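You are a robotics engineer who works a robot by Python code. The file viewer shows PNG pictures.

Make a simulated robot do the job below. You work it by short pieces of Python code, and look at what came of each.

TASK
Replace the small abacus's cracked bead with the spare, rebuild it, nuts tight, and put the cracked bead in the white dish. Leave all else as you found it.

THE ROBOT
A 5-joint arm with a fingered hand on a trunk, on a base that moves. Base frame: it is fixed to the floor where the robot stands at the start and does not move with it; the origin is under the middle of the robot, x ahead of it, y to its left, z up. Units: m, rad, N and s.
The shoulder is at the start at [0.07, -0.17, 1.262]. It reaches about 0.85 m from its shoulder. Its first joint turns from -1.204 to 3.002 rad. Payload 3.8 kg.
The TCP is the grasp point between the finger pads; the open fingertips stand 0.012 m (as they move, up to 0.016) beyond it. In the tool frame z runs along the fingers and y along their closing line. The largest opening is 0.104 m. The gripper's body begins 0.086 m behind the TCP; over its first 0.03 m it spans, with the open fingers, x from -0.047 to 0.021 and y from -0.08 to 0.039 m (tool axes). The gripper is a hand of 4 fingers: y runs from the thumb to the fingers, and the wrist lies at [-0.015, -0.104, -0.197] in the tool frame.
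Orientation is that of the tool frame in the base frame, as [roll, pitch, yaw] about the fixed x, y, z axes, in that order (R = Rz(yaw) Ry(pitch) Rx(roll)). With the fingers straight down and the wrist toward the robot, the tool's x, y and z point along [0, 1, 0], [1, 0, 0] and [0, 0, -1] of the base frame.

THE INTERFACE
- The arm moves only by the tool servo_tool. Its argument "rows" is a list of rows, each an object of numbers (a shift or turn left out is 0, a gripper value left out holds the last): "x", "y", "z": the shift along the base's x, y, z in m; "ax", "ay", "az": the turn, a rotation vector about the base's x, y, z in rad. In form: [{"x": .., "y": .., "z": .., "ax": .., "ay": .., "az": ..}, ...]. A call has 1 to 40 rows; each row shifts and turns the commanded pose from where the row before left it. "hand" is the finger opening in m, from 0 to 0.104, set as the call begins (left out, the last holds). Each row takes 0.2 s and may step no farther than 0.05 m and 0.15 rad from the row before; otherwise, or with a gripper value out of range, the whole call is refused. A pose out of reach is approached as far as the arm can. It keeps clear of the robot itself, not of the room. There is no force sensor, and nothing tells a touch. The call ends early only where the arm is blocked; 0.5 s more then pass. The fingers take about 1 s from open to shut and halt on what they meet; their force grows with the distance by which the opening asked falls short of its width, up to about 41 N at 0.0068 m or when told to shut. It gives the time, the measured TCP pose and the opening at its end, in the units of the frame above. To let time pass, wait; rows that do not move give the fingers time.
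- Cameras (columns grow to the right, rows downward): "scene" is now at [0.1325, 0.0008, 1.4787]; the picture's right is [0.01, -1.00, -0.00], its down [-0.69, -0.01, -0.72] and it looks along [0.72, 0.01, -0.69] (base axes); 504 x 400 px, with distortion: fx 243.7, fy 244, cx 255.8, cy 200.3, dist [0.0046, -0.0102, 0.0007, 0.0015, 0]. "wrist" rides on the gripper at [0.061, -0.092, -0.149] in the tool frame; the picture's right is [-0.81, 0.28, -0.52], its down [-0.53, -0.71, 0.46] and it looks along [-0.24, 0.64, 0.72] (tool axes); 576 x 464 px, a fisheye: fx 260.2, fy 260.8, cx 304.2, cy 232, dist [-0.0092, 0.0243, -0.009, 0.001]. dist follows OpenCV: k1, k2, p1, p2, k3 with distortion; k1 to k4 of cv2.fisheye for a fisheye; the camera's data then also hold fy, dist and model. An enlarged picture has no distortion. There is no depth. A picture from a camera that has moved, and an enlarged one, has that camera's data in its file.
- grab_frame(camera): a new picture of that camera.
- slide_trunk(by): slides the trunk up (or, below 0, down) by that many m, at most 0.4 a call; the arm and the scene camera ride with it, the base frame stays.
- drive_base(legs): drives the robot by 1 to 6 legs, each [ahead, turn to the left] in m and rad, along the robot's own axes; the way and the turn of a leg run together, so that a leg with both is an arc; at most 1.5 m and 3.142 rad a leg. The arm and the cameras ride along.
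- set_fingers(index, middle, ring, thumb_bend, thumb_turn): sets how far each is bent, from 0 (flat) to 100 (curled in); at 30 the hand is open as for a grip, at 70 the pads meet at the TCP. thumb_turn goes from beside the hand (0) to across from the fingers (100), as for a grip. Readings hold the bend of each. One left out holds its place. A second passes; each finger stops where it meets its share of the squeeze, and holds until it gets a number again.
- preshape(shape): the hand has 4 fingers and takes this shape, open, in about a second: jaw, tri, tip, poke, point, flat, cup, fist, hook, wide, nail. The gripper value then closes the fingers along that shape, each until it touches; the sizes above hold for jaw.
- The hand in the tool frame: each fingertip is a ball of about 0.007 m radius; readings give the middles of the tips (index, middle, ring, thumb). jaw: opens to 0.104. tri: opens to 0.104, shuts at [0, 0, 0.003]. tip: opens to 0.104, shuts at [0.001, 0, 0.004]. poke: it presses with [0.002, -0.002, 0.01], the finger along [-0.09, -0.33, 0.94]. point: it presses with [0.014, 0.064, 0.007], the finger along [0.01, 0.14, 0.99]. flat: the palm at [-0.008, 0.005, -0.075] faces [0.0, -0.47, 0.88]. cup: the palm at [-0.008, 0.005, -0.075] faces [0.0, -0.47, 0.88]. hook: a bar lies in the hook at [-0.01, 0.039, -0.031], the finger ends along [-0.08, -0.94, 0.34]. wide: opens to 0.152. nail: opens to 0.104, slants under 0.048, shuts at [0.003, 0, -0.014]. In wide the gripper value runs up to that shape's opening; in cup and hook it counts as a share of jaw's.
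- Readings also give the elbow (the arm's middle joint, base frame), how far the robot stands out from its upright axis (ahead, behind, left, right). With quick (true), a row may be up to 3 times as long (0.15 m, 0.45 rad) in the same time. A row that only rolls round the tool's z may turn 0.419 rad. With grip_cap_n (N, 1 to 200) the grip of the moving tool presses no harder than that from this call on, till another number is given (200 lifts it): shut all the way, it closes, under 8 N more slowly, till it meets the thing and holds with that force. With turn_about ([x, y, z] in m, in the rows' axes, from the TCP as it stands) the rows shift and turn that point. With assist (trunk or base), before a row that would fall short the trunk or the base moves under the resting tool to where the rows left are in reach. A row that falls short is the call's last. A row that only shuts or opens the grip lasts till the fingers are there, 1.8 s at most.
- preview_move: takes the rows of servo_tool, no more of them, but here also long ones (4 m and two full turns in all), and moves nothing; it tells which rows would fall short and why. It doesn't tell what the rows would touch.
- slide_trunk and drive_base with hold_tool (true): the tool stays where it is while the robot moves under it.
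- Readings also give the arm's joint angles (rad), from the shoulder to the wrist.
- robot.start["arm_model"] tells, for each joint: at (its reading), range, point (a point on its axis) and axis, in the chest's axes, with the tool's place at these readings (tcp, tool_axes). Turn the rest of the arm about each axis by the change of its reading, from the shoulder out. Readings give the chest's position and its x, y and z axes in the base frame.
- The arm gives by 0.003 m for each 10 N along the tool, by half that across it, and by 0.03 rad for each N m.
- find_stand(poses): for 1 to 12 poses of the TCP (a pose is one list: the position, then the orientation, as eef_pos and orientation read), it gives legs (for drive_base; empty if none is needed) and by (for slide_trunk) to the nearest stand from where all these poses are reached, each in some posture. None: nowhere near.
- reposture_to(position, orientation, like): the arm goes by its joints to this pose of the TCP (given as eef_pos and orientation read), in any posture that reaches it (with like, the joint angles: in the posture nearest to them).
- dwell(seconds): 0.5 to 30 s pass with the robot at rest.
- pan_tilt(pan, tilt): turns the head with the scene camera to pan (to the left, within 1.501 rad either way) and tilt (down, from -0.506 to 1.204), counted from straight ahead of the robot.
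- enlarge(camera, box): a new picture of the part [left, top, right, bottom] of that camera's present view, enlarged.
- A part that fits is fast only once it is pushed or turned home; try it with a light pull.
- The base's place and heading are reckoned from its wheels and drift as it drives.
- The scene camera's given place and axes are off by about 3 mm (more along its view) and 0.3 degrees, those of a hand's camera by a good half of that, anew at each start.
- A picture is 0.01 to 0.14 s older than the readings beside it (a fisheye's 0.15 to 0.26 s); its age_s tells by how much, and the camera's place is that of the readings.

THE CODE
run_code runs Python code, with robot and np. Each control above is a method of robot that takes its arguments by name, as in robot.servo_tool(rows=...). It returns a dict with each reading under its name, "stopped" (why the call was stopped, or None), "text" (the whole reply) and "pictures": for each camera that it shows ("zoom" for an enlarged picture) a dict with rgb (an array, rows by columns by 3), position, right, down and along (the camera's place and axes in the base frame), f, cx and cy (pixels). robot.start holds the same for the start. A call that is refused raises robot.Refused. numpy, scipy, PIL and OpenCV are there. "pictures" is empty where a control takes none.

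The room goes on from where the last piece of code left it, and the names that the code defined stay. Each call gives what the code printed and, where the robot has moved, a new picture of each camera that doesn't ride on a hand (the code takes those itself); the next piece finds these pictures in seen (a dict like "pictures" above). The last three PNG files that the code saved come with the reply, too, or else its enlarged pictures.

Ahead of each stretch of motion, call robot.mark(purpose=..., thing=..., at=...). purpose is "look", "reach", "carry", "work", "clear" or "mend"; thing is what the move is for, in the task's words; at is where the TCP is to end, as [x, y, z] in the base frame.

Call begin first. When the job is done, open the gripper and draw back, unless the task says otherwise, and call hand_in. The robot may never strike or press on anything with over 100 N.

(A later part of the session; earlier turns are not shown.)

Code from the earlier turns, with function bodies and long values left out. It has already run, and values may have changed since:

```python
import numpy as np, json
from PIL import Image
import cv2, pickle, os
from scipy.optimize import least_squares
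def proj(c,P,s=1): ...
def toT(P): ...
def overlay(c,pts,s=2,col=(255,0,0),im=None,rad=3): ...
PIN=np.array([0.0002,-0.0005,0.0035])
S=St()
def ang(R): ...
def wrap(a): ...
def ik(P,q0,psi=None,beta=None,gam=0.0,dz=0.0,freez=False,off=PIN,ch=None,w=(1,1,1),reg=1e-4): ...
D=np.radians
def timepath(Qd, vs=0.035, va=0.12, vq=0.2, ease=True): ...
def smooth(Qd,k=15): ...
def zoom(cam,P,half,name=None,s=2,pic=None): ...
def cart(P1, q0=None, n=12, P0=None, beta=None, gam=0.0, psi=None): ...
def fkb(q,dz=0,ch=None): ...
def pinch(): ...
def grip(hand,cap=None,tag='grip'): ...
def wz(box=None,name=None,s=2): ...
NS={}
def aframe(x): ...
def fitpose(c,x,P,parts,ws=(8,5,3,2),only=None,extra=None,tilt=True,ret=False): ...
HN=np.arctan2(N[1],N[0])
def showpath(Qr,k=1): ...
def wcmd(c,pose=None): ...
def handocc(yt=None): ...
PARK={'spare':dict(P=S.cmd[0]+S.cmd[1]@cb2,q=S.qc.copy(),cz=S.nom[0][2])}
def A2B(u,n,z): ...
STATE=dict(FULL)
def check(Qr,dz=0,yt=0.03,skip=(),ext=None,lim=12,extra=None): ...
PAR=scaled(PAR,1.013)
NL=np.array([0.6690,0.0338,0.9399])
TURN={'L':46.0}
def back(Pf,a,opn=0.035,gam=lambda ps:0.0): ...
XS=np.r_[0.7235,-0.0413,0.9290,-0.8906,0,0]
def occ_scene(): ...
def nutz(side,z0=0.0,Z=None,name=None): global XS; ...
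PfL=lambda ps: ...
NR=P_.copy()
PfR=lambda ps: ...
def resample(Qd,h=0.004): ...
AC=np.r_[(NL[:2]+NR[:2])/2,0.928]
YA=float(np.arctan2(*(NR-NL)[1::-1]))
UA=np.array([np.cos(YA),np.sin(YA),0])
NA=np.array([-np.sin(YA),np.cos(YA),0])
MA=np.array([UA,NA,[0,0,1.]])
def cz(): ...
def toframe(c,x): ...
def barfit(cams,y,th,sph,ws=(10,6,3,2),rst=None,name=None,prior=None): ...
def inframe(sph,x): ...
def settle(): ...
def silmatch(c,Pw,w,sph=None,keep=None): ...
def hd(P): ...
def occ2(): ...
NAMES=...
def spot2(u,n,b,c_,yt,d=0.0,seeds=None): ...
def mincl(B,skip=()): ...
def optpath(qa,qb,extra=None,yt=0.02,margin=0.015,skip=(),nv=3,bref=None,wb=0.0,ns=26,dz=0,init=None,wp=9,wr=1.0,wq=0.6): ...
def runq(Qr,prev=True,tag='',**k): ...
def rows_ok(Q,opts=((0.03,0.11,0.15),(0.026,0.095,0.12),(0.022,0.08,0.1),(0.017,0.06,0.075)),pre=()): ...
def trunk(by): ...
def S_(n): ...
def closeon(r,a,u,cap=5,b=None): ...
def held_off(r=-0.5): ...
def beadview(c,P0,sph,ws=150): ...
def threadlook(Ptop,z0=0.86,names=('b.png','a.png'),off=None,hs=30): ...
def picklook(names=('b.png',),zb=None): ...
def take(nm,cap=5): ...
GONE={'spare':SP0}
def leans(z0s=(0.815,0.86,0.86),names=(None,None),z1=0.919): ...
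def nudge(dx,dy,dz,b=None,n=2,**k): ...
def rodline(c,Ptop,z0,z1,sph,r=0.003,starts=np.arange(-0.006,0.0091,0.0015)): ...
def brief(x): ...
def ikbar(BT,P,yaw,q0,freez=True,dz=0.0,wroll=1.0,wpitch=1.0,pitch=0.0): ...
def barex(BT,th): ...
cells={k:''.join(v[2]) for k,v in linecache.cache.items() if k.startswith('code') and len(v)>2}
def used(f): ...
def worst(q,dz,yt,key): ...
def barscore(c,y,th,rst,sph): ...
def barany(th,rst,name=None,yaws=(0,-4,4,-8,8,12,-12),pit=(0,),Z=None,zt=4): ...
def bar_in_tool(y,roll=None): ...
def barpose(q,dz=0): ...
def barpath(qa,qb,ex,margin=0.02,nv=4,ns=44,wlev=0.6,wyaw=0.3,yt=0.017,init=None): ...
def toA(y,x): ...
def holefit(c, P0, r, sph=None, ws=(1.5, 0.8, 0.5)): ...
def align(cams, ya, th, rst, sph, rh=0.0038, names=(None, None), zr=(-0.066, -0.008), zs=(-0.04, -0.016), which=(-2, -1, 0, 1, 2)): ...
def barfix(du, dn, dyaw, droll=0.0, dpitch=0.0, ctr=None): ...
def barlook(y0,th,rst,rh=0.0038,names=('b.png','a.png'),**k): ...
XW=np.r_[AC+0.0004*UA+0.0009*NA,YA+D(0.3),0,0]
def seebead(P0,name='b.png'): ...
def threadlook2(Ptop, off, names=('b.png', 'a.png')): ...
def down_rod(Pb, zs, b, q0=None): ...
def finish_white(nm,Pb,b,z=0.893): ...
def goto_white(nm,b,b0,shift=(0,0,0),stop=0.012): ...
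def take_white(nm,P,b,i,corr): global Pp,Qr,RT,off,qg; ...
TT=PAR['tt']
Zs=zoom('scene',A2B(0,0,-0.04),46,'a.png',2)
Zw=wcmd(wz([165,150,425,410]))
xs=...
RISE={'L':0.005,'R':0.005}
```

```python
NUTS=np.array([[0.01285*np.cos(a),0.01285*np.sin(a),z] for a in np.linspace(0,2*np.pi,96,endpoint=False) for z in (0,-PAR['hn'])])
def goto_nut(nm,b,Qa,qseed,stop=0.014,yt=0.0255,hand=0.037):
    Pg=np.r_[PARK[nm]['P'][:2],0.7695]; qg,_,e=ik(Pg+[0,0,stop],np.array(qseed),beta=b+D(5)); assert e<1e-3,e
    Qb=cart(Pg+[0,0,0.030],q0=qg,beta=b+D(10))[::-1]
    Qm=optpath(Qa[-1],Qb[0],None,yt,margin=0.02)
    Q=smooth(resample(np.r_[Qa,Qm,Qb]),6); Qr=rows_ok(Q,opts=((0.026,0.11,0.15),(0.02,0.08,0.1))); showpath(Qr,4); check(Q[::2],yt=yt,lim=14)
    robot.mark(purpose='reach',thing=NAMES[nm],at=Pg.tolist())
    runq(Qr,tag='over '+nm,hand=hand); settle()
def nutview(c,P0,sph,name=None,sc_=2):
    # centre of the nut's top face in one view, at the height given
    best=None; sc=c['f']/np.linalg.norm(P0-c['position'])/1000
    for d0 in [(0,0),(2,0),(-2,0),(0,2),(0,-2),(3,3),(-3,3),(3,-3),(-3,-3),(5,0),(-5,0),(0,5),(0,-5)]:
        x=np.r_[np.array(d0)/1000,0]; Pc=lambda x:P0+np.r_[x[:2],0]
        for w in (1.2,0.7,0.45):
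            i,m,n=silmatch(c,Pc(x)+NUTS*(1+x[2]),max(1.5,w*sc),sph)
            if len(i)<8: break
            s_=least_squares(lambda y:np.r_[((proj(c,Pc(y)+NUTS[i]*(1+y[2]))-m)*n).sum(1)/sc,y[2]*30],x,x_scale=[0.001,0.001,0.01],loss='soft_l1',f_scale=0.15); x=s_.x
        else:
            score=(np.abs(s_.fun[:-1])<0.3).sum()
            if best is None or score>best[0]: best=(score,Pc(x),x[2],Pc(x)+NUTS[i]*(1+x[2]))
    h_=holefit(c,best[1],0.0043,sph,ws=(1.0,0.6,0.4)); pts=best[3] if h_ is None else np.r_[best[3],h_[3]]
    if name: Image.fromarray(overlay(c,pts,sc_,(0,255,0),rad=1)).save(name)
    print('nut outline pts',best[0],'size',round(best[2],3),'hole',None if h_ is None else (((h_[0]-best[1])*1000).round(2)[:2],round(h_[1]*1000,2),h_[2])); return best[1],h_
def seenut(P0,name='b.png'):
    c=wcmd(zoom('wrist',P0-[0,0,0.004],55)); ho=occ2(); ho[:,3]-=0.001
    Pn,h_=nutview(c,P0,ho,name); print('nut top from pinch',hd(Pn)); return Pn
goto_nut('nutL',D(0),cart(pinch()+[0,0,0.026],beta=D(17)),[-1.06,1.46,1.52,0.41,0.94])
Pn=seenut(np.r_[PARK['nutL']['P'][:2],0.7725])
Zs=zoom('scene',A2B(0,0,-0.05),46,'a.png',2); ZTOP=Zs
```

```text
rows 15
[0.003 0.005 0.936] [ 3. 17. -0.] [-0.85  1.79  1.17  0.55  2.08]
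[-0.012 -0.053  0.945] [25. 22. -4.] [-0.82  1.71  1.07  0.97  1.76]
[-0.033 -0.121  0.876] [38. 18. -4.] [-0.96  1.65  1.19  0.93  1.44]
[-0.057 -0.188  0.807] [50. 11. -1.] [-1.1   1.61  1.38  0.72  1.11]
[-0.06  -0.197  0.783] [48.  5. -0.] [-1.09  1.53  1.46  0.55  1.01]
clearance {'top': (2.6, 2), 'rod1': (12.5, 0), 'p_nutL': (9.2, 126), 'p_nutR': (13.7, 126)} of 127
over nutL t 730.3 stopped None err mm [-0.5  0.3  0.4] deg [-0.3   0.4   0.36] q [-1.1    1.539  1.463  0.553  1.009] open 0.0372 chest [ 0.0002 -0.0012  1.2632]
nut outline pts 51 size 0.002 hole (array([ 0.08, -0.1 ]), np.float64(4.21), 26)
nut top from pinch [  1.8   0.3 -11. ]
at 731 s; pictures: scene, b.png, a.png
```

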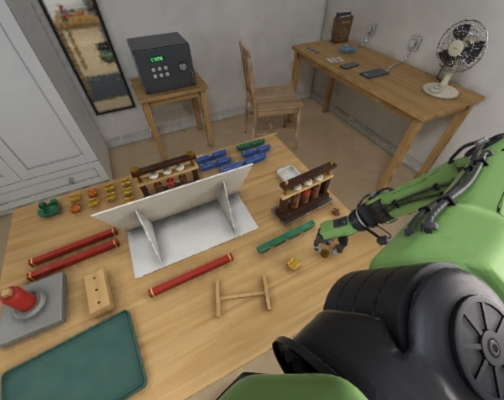

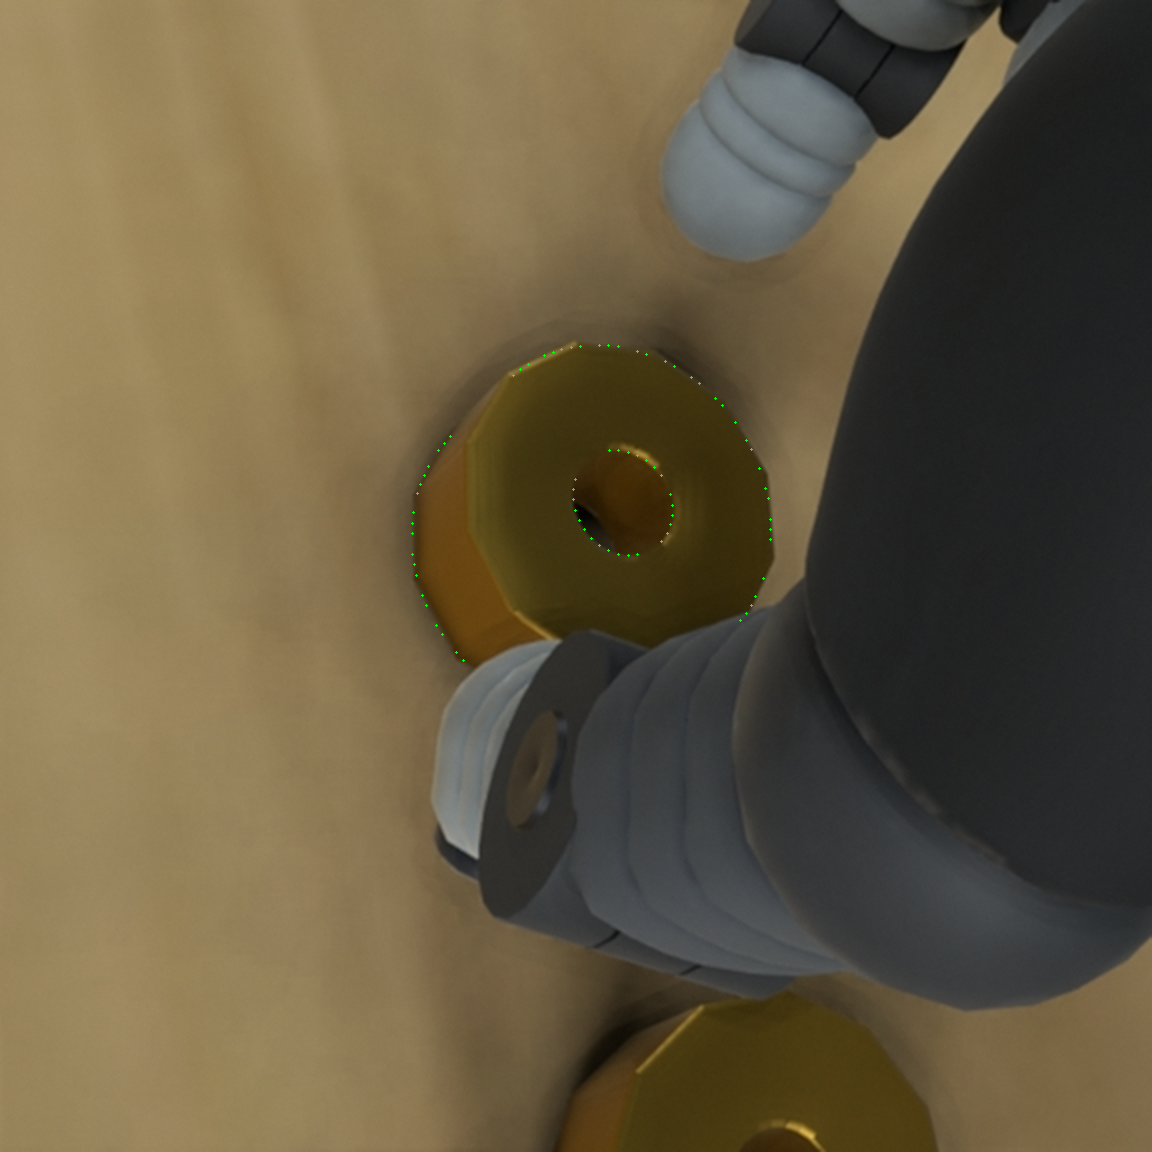

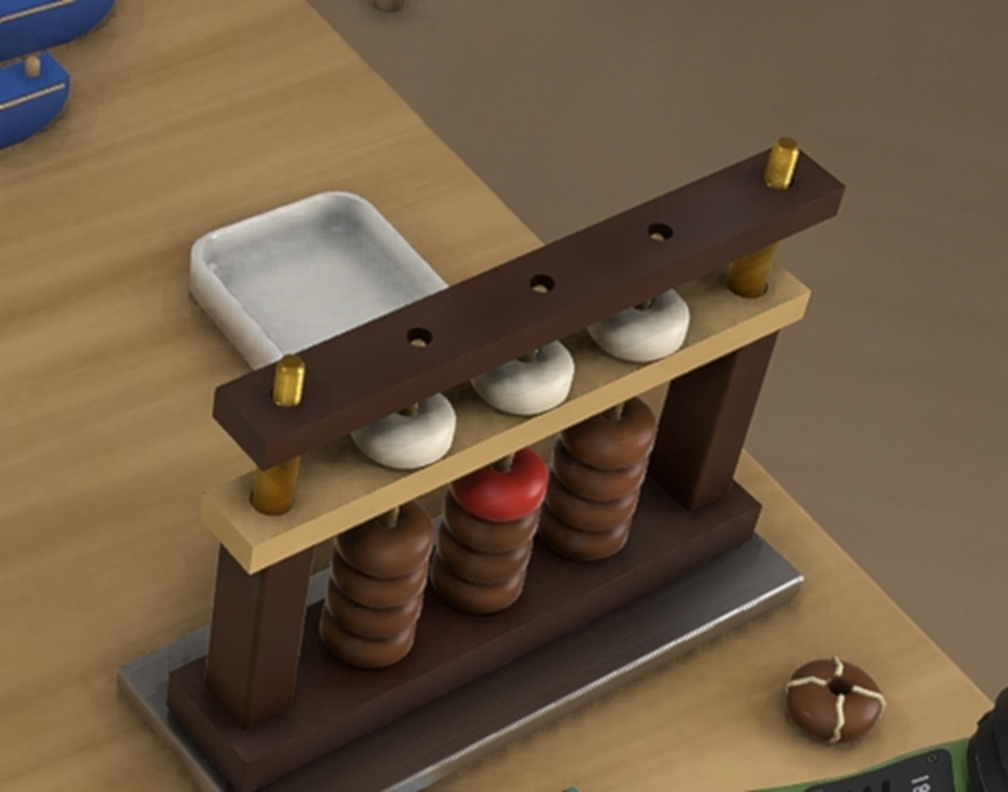

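```python
def nutpose(P0,name='b.png'):
    # nut in the wrist view alone: outline and hole, with free depth
    c=wcmd(zoom('wrist',P0-[0,0,0.004],55)); ho=occ2(); ho[:,3]-=0.001
    Pn,h_=nutview(c,P0,ho,name); return Pn,h_
def take_nut(nm,Pn,b):
    Q=cart(np.r_[Pn[:2],0.7692],beta=b); runq(timepath(Q,vs=0.008),tag='down')
    grip(0,6); settle(); Pn,h_=nutpose(pinch()+[0,0,0.0033]); print('nut top from pinch',hd(Pn),S.tips[[0,3],1]); GONE[nm]=PARK.pop(nm)
    return S.cmd[1].T@(Pn-S.cmd[0])
def plan_nut(N_,b,qseed,off,gap=0.006):
    Pg=np.r_[N_[:2],0.9425+gap+PAR['hn']]; qg,_,e=ik(Pg,np.array(qseed),beta=b,off=off); assert e<1e-3,e
    p_,R_=fkb(qg); Pp=p_+R_@PIN; ex=np.array([[off[0]+0.007*np.cos(a),off[1]+0.007*np.sin(a),off[2]+0.006,0.0065] for a in np.linspace(0,6.28,9)[:-1]])
    Qa=cart(pinch()+[0,0,0.02],beta=ang(S.cmd[1])[1]+D(7)); Qb=cart(Pp+[0,0,0.008],q0=qg,beta=b+D(2))[::-1]
    Qm=optpath(Qa[-1],Qb[0],ex,0.018,margin=0.02,bref=b+D(6),wb=0.04)
    Q=smooth(resample(np.r_[Qa,Qm,Qb]),8); Qr=rows_ok(Q); showpath(Qr,3); check(Q[::2],yt=0.018,extra=ex,lim=15); return Qr,Pp,qg
off=take_nut('nutL',Pn,D(0))
NLc=NL+[0.0007,0.0008,0]
Qr,Pp,qg=plan_nut(NLc,D(0),[-0.87,1.97,1.35,0.65,1.42],off)
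```

```text
down t 732.0 stopped None err mm [-1.8  0.1  0.7] deg [-0.08  0.12  0.18] q [-1.059  1.454  1.515  0.408  0.944] open 0.0372 chest [-0.     -0.0012  1.263 ]
grip t 733.5 stopped None err mm [-1.7  0.3  0.7] deg [-0.07  0.24  0.24] q [-1.059  1.456  1.515  0.408  0.944] open 0.0264 chest [ 0.0002 -0.0011  1.263 ]
[[0.0014, 0.0196, 0.0031], [0.0004, -0.0163, 0.0027]] [60.0, 96.0, 98.0, 61.0, 100.0]
nut outline pts 33 size -0.0 hole (array([0.1 , 0.46]), np.float64(4.29), 32)
nut top from pinch [-0.   1.7  3.3] [ 0.0184 -0.0163]
rows 13
[-0.059 -0.196  0.777] [46.  3. -0.] [-1.07  1.5   1.48  0.48  0.98]
[-0.061 -0.15   0.83 ] [51.  9. -3.] [-1.04  1.65  1.36  0.75  1.13]
[-0.066 -0.094  0.891] [54. 10. -5.] [-0.95  1.77  1.27  0.92  1.24]
[-0.071 -0.043  0.956] [56.  9. -7.] [-0.85  1.86  1.21  1.01  1.34]
[-0.088  0.003  0.957] [57.  0. -0.] [-0.87  2.    1.3   0.78  1.35]
[-0.088  0.003  0.957] [57.  0. -0.] [-0.87  2.    1.3   0.78  1.35]
clearance {'pin-1': (5.4, 115), 'table': (-1.0, 0), 'p_nutR': (12.2, 0)} of 116
at 734 s; pictures: scene, b.png
```

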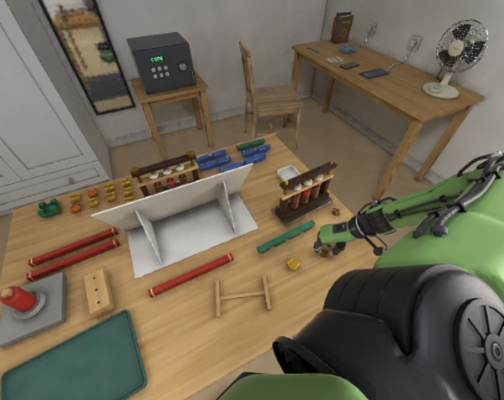

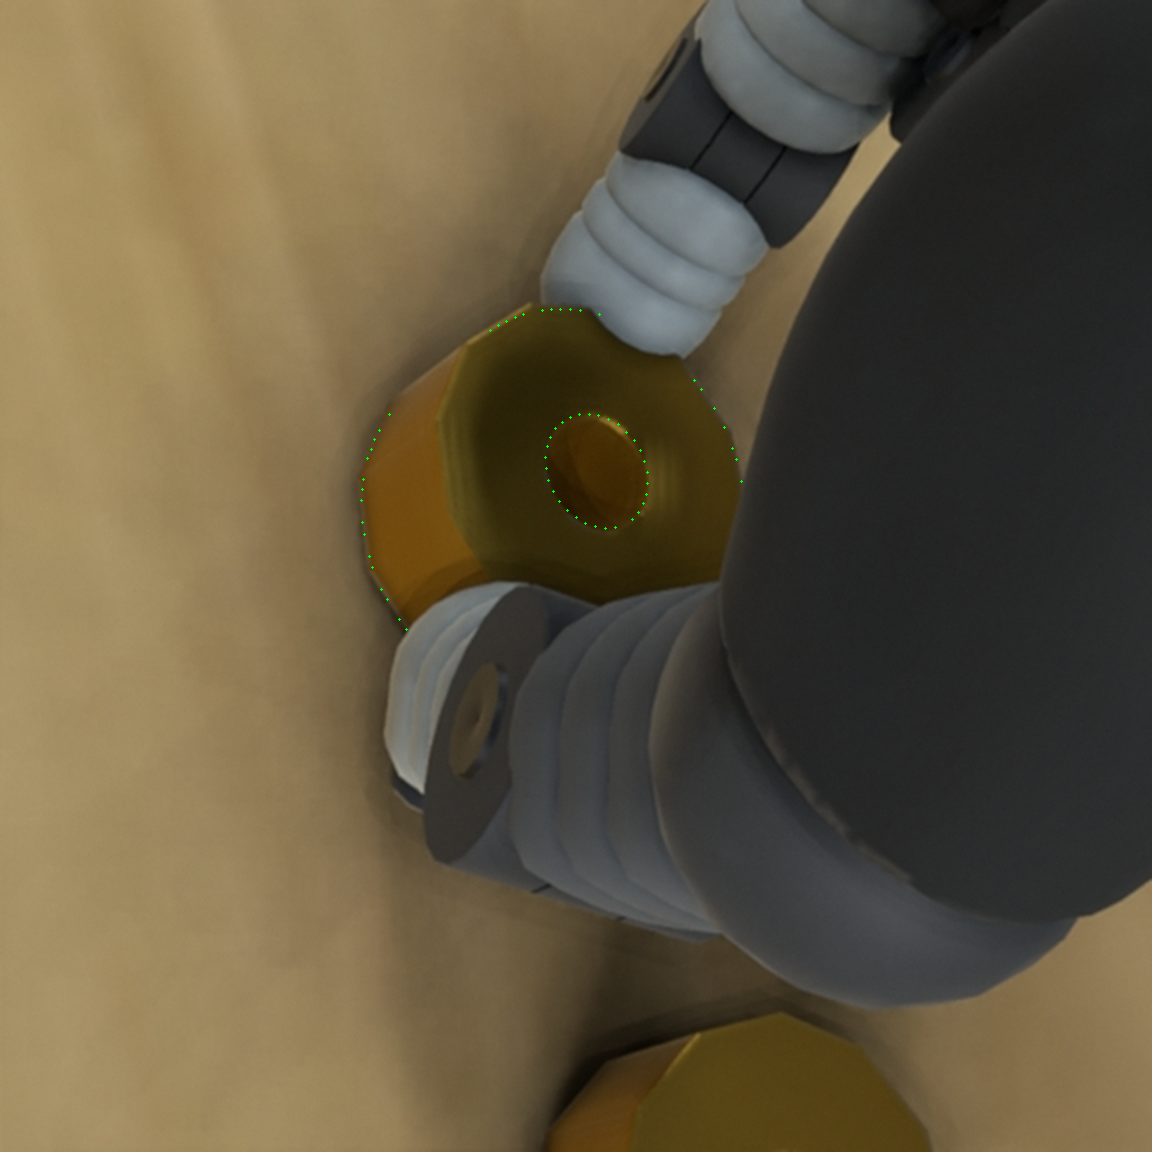

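```python
robot.mark(purpose='carry',thing=NAMES['nutL'],at=(NLc+[0,0,0.002]).tolist())
runq(Qr,tag='over stud'); settle()
def studlook(sg,off,names=('b.png','a.png'),wonly=('top','mid','studL','studR','postL','postR','plate')):
    global XS,XW
    P0=S.cmd[0]+S.cmd[1]@off; ho=handocc(); nb=np.array([[*(P0-[0,0,0.006]),0.0145]])
    St=A2B(sg*PAR['us'],0,0)
    Zw=wcmd(zoom('wrist',St+[0,0,0.005]-sg*0.02*UA,95)); Zs=zoom('scene',A2B(sg*0.055,0,-0.012),36)
    xw,n1,m1=fitpose(Zw,XW[:4],PAR,STATE,(10,6,3,2),only=wonly,extra=np.r_[ho,nb],ret=True,tilt=False)
    sh=XS[:3]-XW[:3]; hs=np.r_[ho,nb]+np.r_[sh,0.002]
    xs,n2,m2=fitpose(Zs,XS[:4],PAR,STATE,(10,6,3,2),only=wonly[:6],extra=hs,ret=True,tilt=False)
    print('abacus by wrist',(MA@(xw[:3]-AC)*1000).round(1),np.degrees(xw[3]-YA).round(2),n1,round(m1,2),'| scene',(MA@(xs[:3]-AC)*1000).round(1),np.degrees(xs[3]-YA).round(2),n2,round(m2,2))
    # finer pictures of the same view share the registration
    cw=toframe(wcmd(zoom('wrist',P0-[0,0,0.014],62)),xw); cs=toframe(zoom('scene',P0+sh-[0,0,0.016],20),xs)
    t,R=aframe(xw); Pa=R.T@(P0-t); hA=inframe(occ2(),xw); hA[:,3]-=0.001; O=[];Dv=[];A=[];b=[]
    for c,nm in zip((cw,cs),names):
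        Pn,h_=nutview(c,Pa,hA); Ph=Pn if h_ is None or h_[2]<18 else (Pn+2*h_[0])/3
        o=np.array(c['position']); v=Ph-o; v/=np.linalg.norm(v); O.append(o); Dv.append(v)
        lat=np.cross(v,[0,0,1.]); lat/=np.linalg.norm(lat); A.append(lat[:2]); b.append((Ph-[sg*PAR['us'],0,0])@lat)
        if nm:
            a=np.linspace(0,2*np.pi,40); ring=lambda P,r:P+np.c_[r*np.cos(a),r*np.sin(a),0*a]
            im=overlay(c,np.r_[ring(Ph,0.0043),ring(Pn,0.01285)],2,(0,255,0),rad=1); im=overlay(c,np.r_[ring(np.array([sg*PAR['us'],0,0.]),0.004),ring(np.array([sg*PAR['us'],0,0.0145]),0.0032)],2,(255,0,255),im=im,rad=1); Image.fromarray(im).save(nm)
    tt=np.linalg.lstsq(np.c_[Dv[0],-Dv[1]],O[1]-O[0],rcond=None)[0]; p1,p2=O[0]+tt[0]*Dv[0],O[1]+tt[1]*Dv[1]; Pm=(p1+p2)/2-[sg*PAR['us'],0,0]
    print('nut top from stud foot (u,n,z)',(Pm*1000).round(2),'miss',round(np.linalg.norm(p1-p2)*1000,2),'| lateral',(np.array(b)*1000).round(2),np.round(A,2).tolist(),'| expected z',round(Pa[2]*1000,1))
    return Pm,xw,xs,cw,cs
Pm,xw,xs,cw,cs=studlook(-1,off)
```

```text
over stud t 737.1 stopped None err mm [-0.4  0.9  0.9] deg [0.03 0.52 0.44] q [-0.867  2.005  1.292  0.792  1.354] open 0.0266 chest [ 0.     -0.0019  1.2607]
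abacus by wrist [ 2.3 -1.4  1.1] -0.43 177 0.23 | scene [ 2.3 -4.3 -0.8] -0.49 276 0.26
nut outline pts 37 size 0.002 hole (array([0.19, 0.46]), np.float64(4.17), 28)
nut outline pts 64 size 0.014 hole (array([-0.02,  0.37]), np.float64(4.19), 33)
nut top from stud foot (u,n,z) [-0.83  0.92 32.86] miss 0.27 | lateral [-0.4  -1.31] [[0.91, 0.42], [0.76, -0.65]] | expected z 31.3
at 738 s; pictures: scene, b.png, a.png
```

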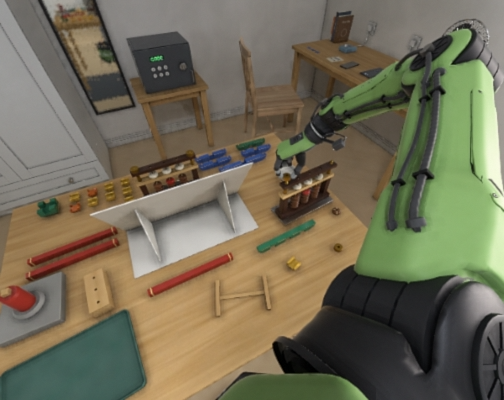

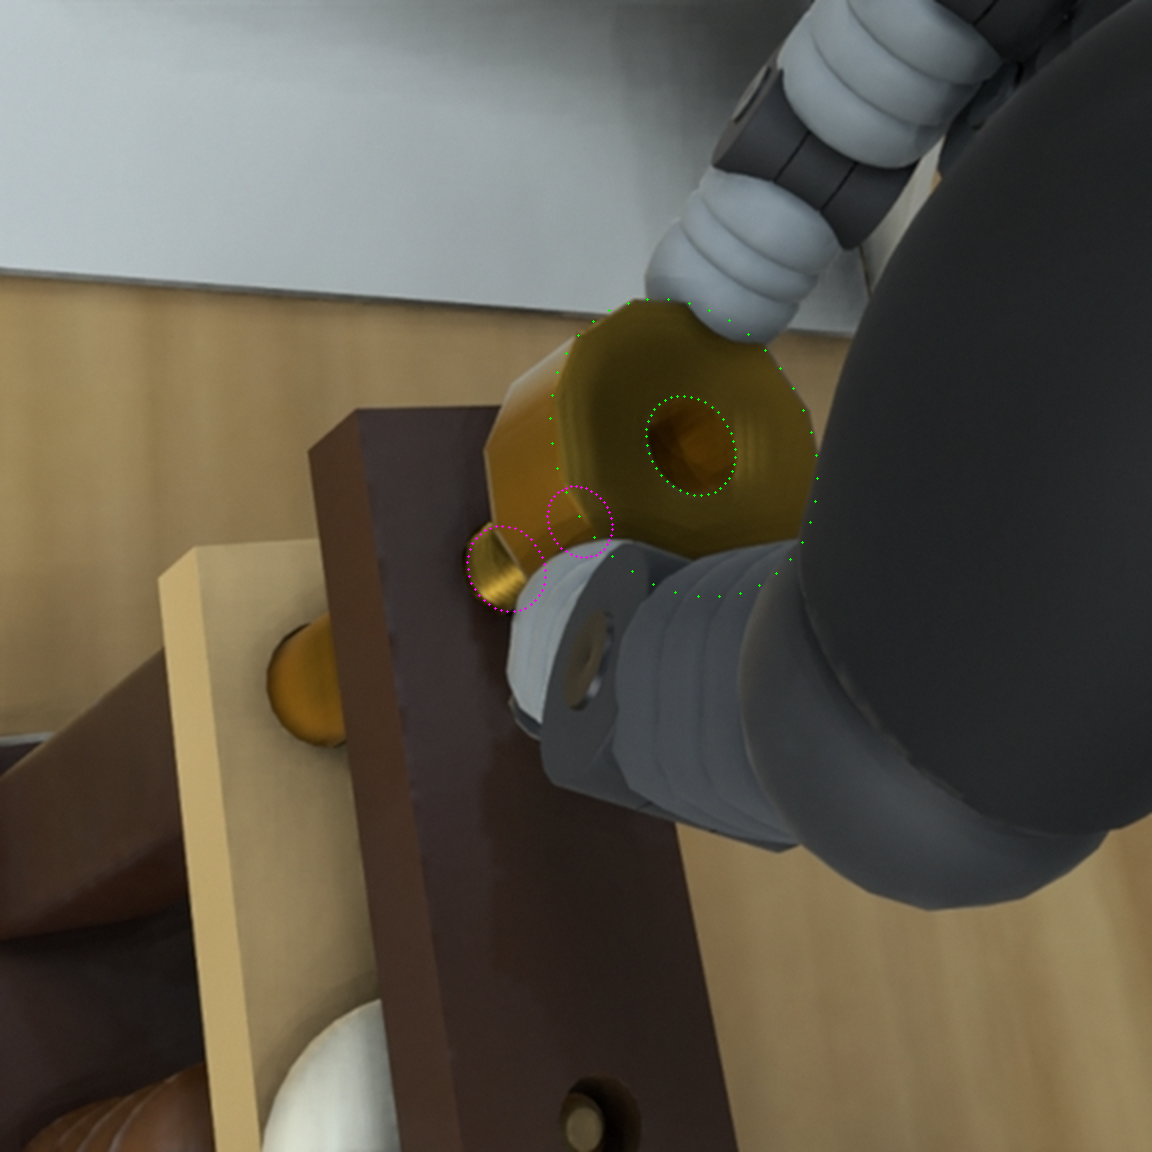

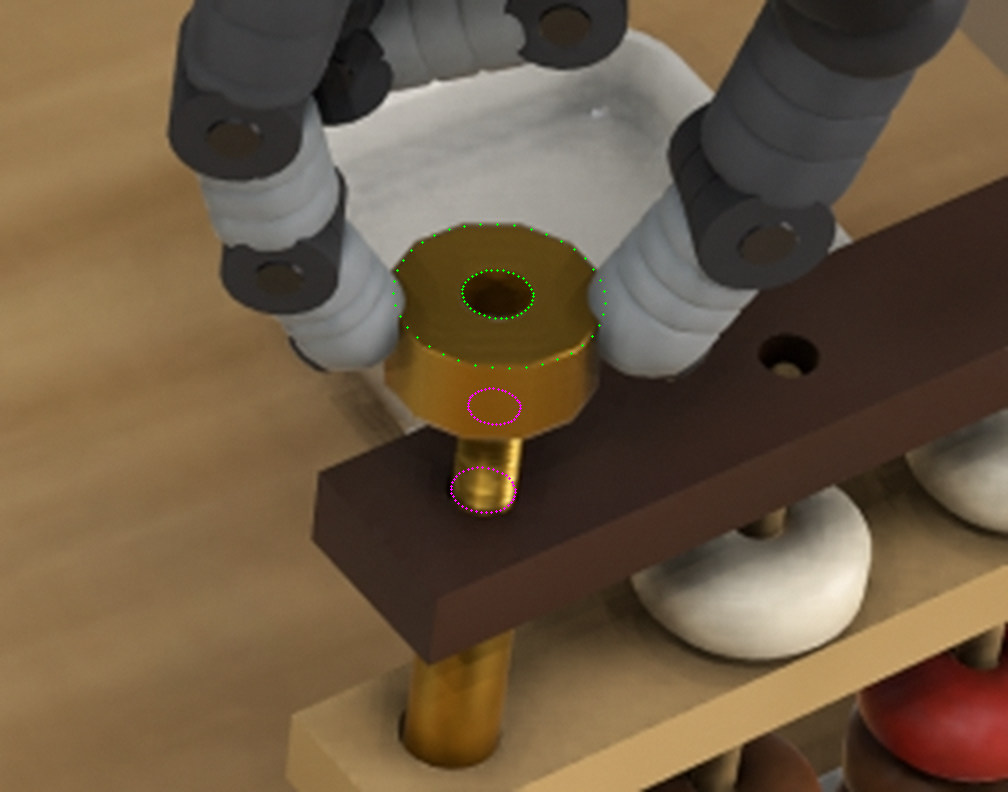

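```python
def nutq(P,b,q=None): 
    q,_,e=ik(P,S.qc.copy() if q is None else q,beta=b,off=off); assert e<1e-3,e; return q
Pc=S.cmd[0]+S.cmd[1]@off+(0.83*UA-1.15*NA)/1000
q1=nutq(Pc-[0,0,0.002],0.0); q2=nutq(Pc-[0,0,0.0043],0.0,q1)
runq([q1,q2],tag='align'); settle()
XW=np.r_[xw,0,0]; XS=np.r_[xs,0,0]
Pm,xw,xs,cw,cs=studlook(-1,off)
```

```text
align t 738.5 stopped None err mm [-0.3  0.8  0.2] deg [-0.31  0.55  0.41] q [-0.874  1.998  1.304  0.764  1.363] open 0.0266 chest [ 0.0016 -0.0001  1.2641]
abacus by wrist [1.5 0.2 1.8] -0.45 184 0.49 | scene [ 2.3 -4.2 -0.9] -0.5 275 0.25
nut outline pts 37 size 0.005 hole (array([0.06, 0.42]), np.float64(4.21), 28)
nut outline pts 64 size 0.018 hole (array([0.09, 0.39]), np.float64(4.16), 32)
nut top from stud foot (u,n,z) [ 0.53 -0.93 26.9 ] miss 0.69 | lateral [0.04 0.8 ] [[0.92, 0.4], [0.76, -0.65]] | expected z 26.3
at 739 s; pictures: scene, b.png, a.png
```

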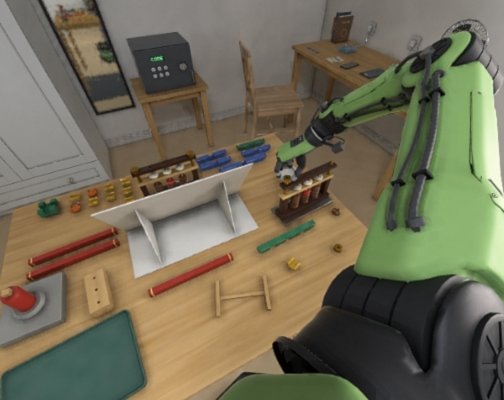

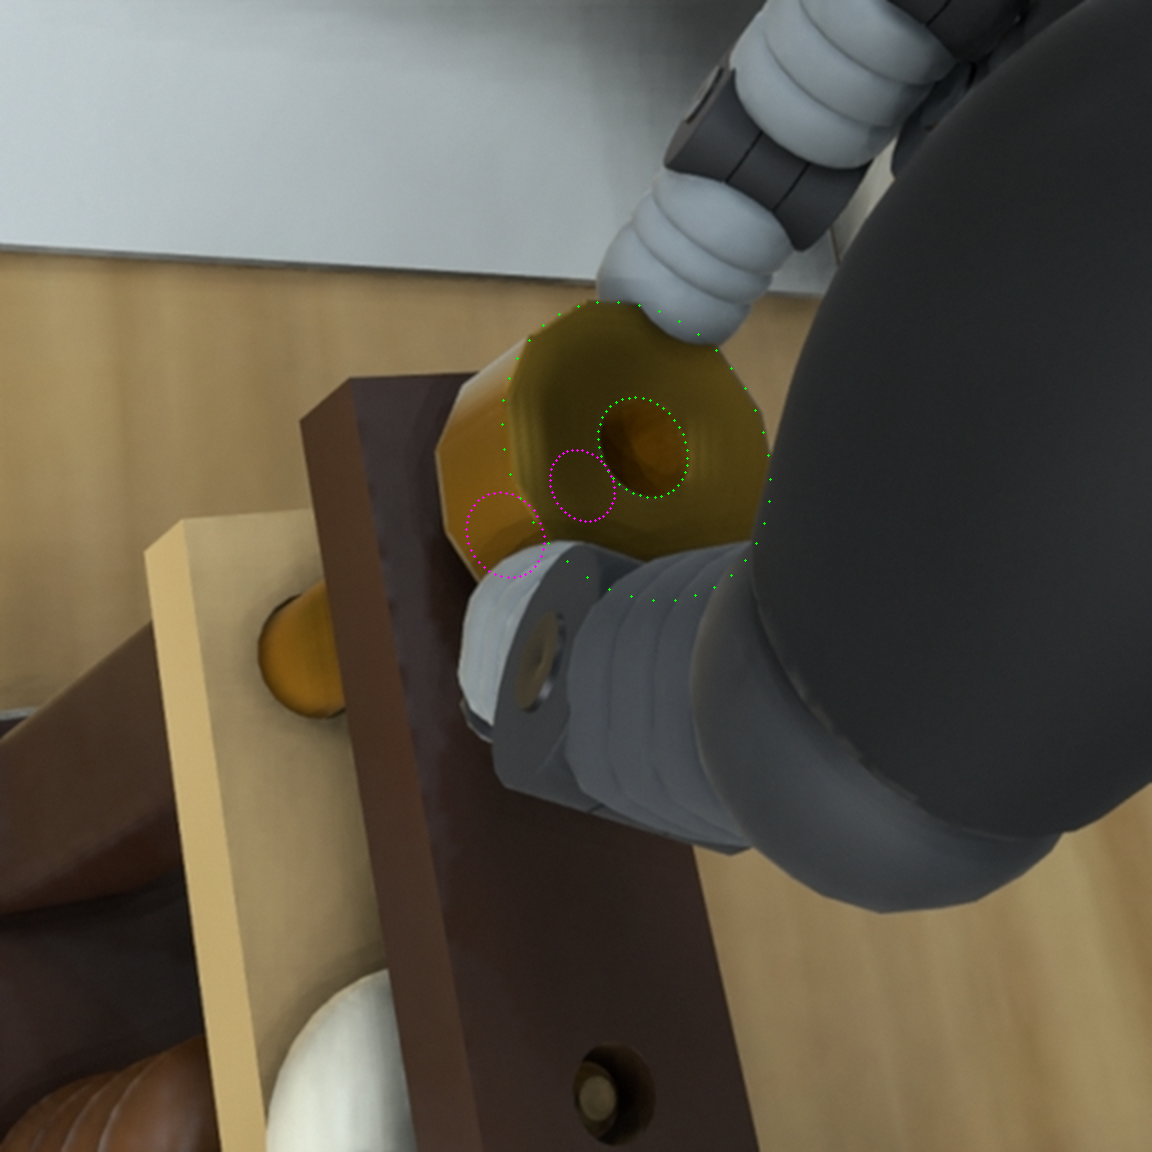

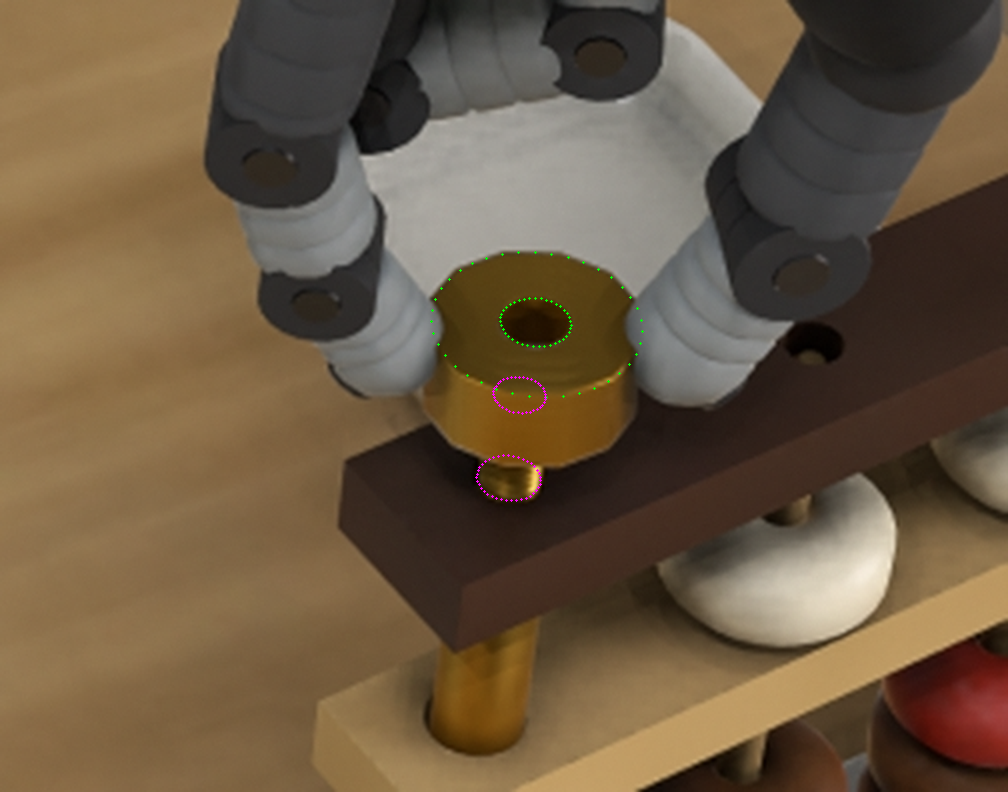

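```python
Pc=S.cmd[0]+S.cmd[1]@off+(-0.3*UA+0.2*NA)/1000
qs_=[]; q=S.qc.copy()
for dz_ in (0.0015,0.0035,0.0055,0.0075,0.009): q=nutq(Pc-[0,0,dz_],0.0,q); qs_.append(q)
runq(qs_,tag='onto stud'); settle()
Pm,xw,xs,cw,cs=studlook(-1,off); print(S.tips[[0,3]],np.degrees(wrap(ang(S.cmd[1])[0]-HN)))
```

```text
onto stud t 740.8 stopped None err mm [ 0.4 -0.1  0.9] deg [-0.04  0.63  0.25] q [-0.873  1.977  1.333  0.693  1.405] open 0.0253 chest [0.0014 0.0002 1.2641]
abacus by wrist [1.1 0.  0.8] -0.34 177 0.31 | scene [ 2.6 -4.1 -1.2] -0.49 278 0.25
nut outline pts 36 size 0.006 hole (array([0.32, 0.33]), np.float64(4.15), 29)
nut outline pts 70 size 0.014 hole (array([0.42, 0.36]), np.float64(4.1), 31)
nut top from stud foot (u,n,z) [ 0.3  -0.59 18.99] miss 0.51 | lateral [0.04 0.47] [[0.94, 0.33], [0.76, -0.65]] | expected z 18.3
[[ 0.0001  0.0195  0.0029]
 [ 0.0012 -0.0159  0.0036]] 51.63253127281796
at 741 s; pictures: scene, b.png, a.png
```

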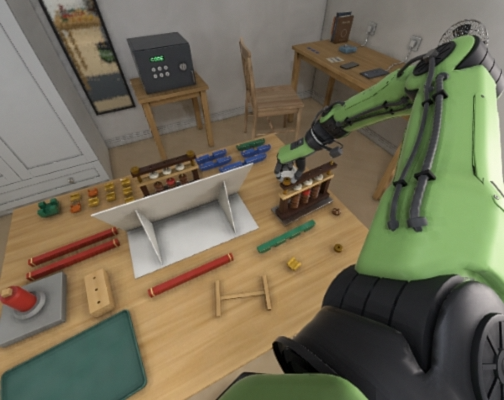

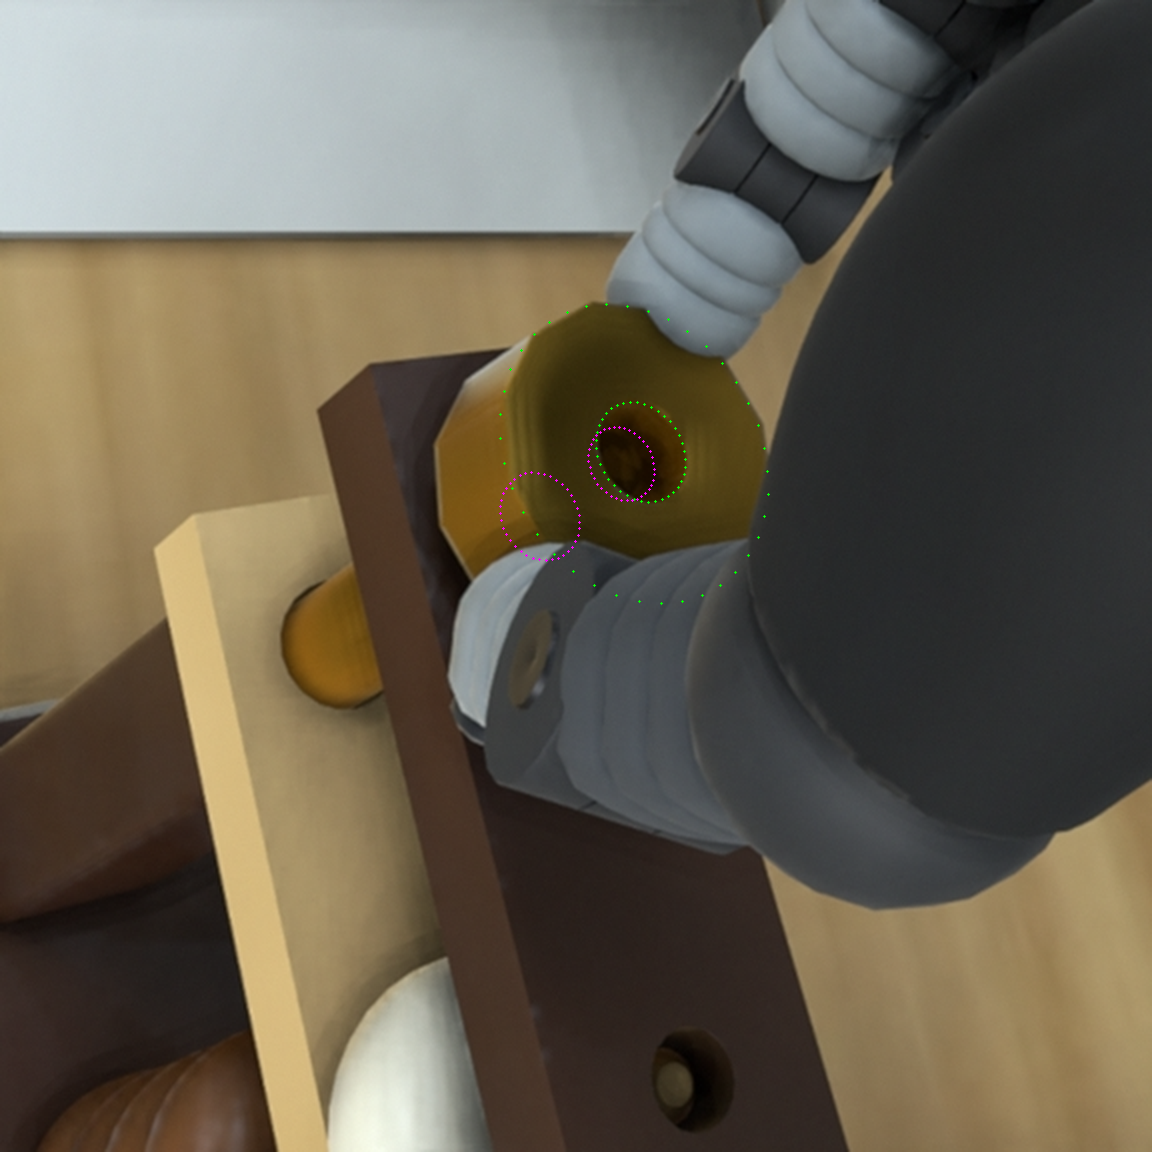

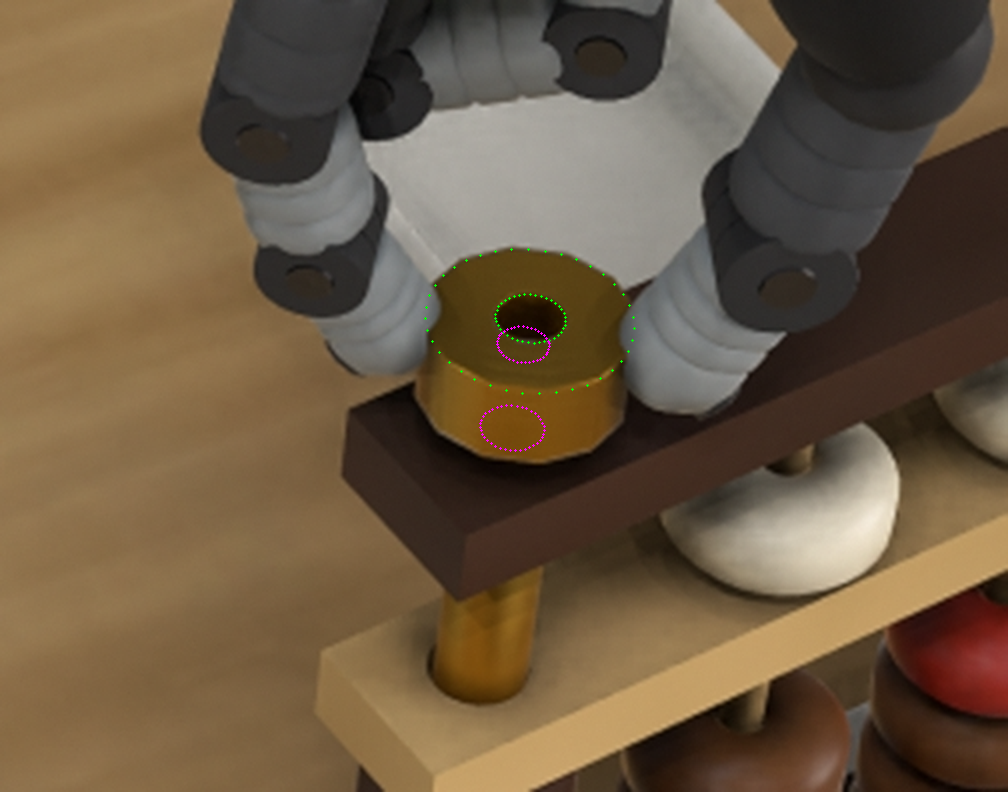

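```python
offp=np.array([off[0],off[1],PIN[2]]); Pc=S.cmd[0]+S.cmd[1]@offp+(-0.15*UA+0.25*NA)/1000; print(Pc,Pc-NL)
AXL=Pc.copy(); z1=Pc[2]-0.0026
def strokeo(Pf,a,b,o):
    q=S.qc.copy(); out=[q]
    for ps in np.linspace(a,b,max(2,int(abs(b-a)/3))+1): q,_,e=ik(Pf(ps),q,psi=HN+D(ps),off=o); assert e<3e-3; out.append(q)
    return np.array(out)
cur=np.degrees(wrap(ang(S.cmd[1])[0]-HN)); q1=ik(np.r_[Pc[:2],z1],S.qc,beta=0.0,off=offp)[0]; a=np.degrees(wrap(ang(fkb(q1)[1])[0]-HN))
robot.mark(purpose='work',thing=NAMES['nutL'],at=np.r_[Pc[:2],z1].tolist())
runq([q1],tag='press')
runq(timepath(strokeo(lambda ps:np.r_[Pc[:2],z1],a,4,offp),va=0.10,vq=0.18),tag='first turn'); TIN={'L':a-4}
settle(); Zw=zoom('wrist',pinch(),55,'c.png',1.5)
STATE['nutL']=1
RISE['L']=0.0049
PfL=lambda ps:np.r_[AXL[:2],NL[2]+RISE['L']-0.0030]
back(PfL,89); settle()
print(nutz('L',0.005,name='a.png'),TIN); Zw=zoom('wrist',pinch(),55,'b.png',1.5)
```

```text
[0.6694 0.0339 0.9438] [0.0004 0.0001 0.0039]
press t 741.7 stopped None err mm [ 0.4 -0.2  1.3] deg [-0.08  0.75  0.18] q [-0.871  1.972  1.344  0.672  1.422] open 0.0251 chest [ 0.0014 -0.      1.2641]
first turn t 744.3 stopped None err mm [0.5 1.3 0.2] deg [0.13 0.58 0.33] q [-0.771  1.772  1.382  0.511  2.178] open 0.0251 chest [0.0013 0.0002 1.2636]
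back t 748.9 stopped None err mm [ 1.5  0.4 -0.5] deg [-0.31  0.44  0.14] q [-0.805  1.862  1.381  0.766  0.548] open 0.037 chest [ 0.0005 -0.0007  1.2622]
(np.float64(0.004455693395999018), array([  nan,  0.34, -0.18])) {'L': np.float64(46.260880393625804)}
at 749 s; pictures: scene, c.png, a.png, b.png
```

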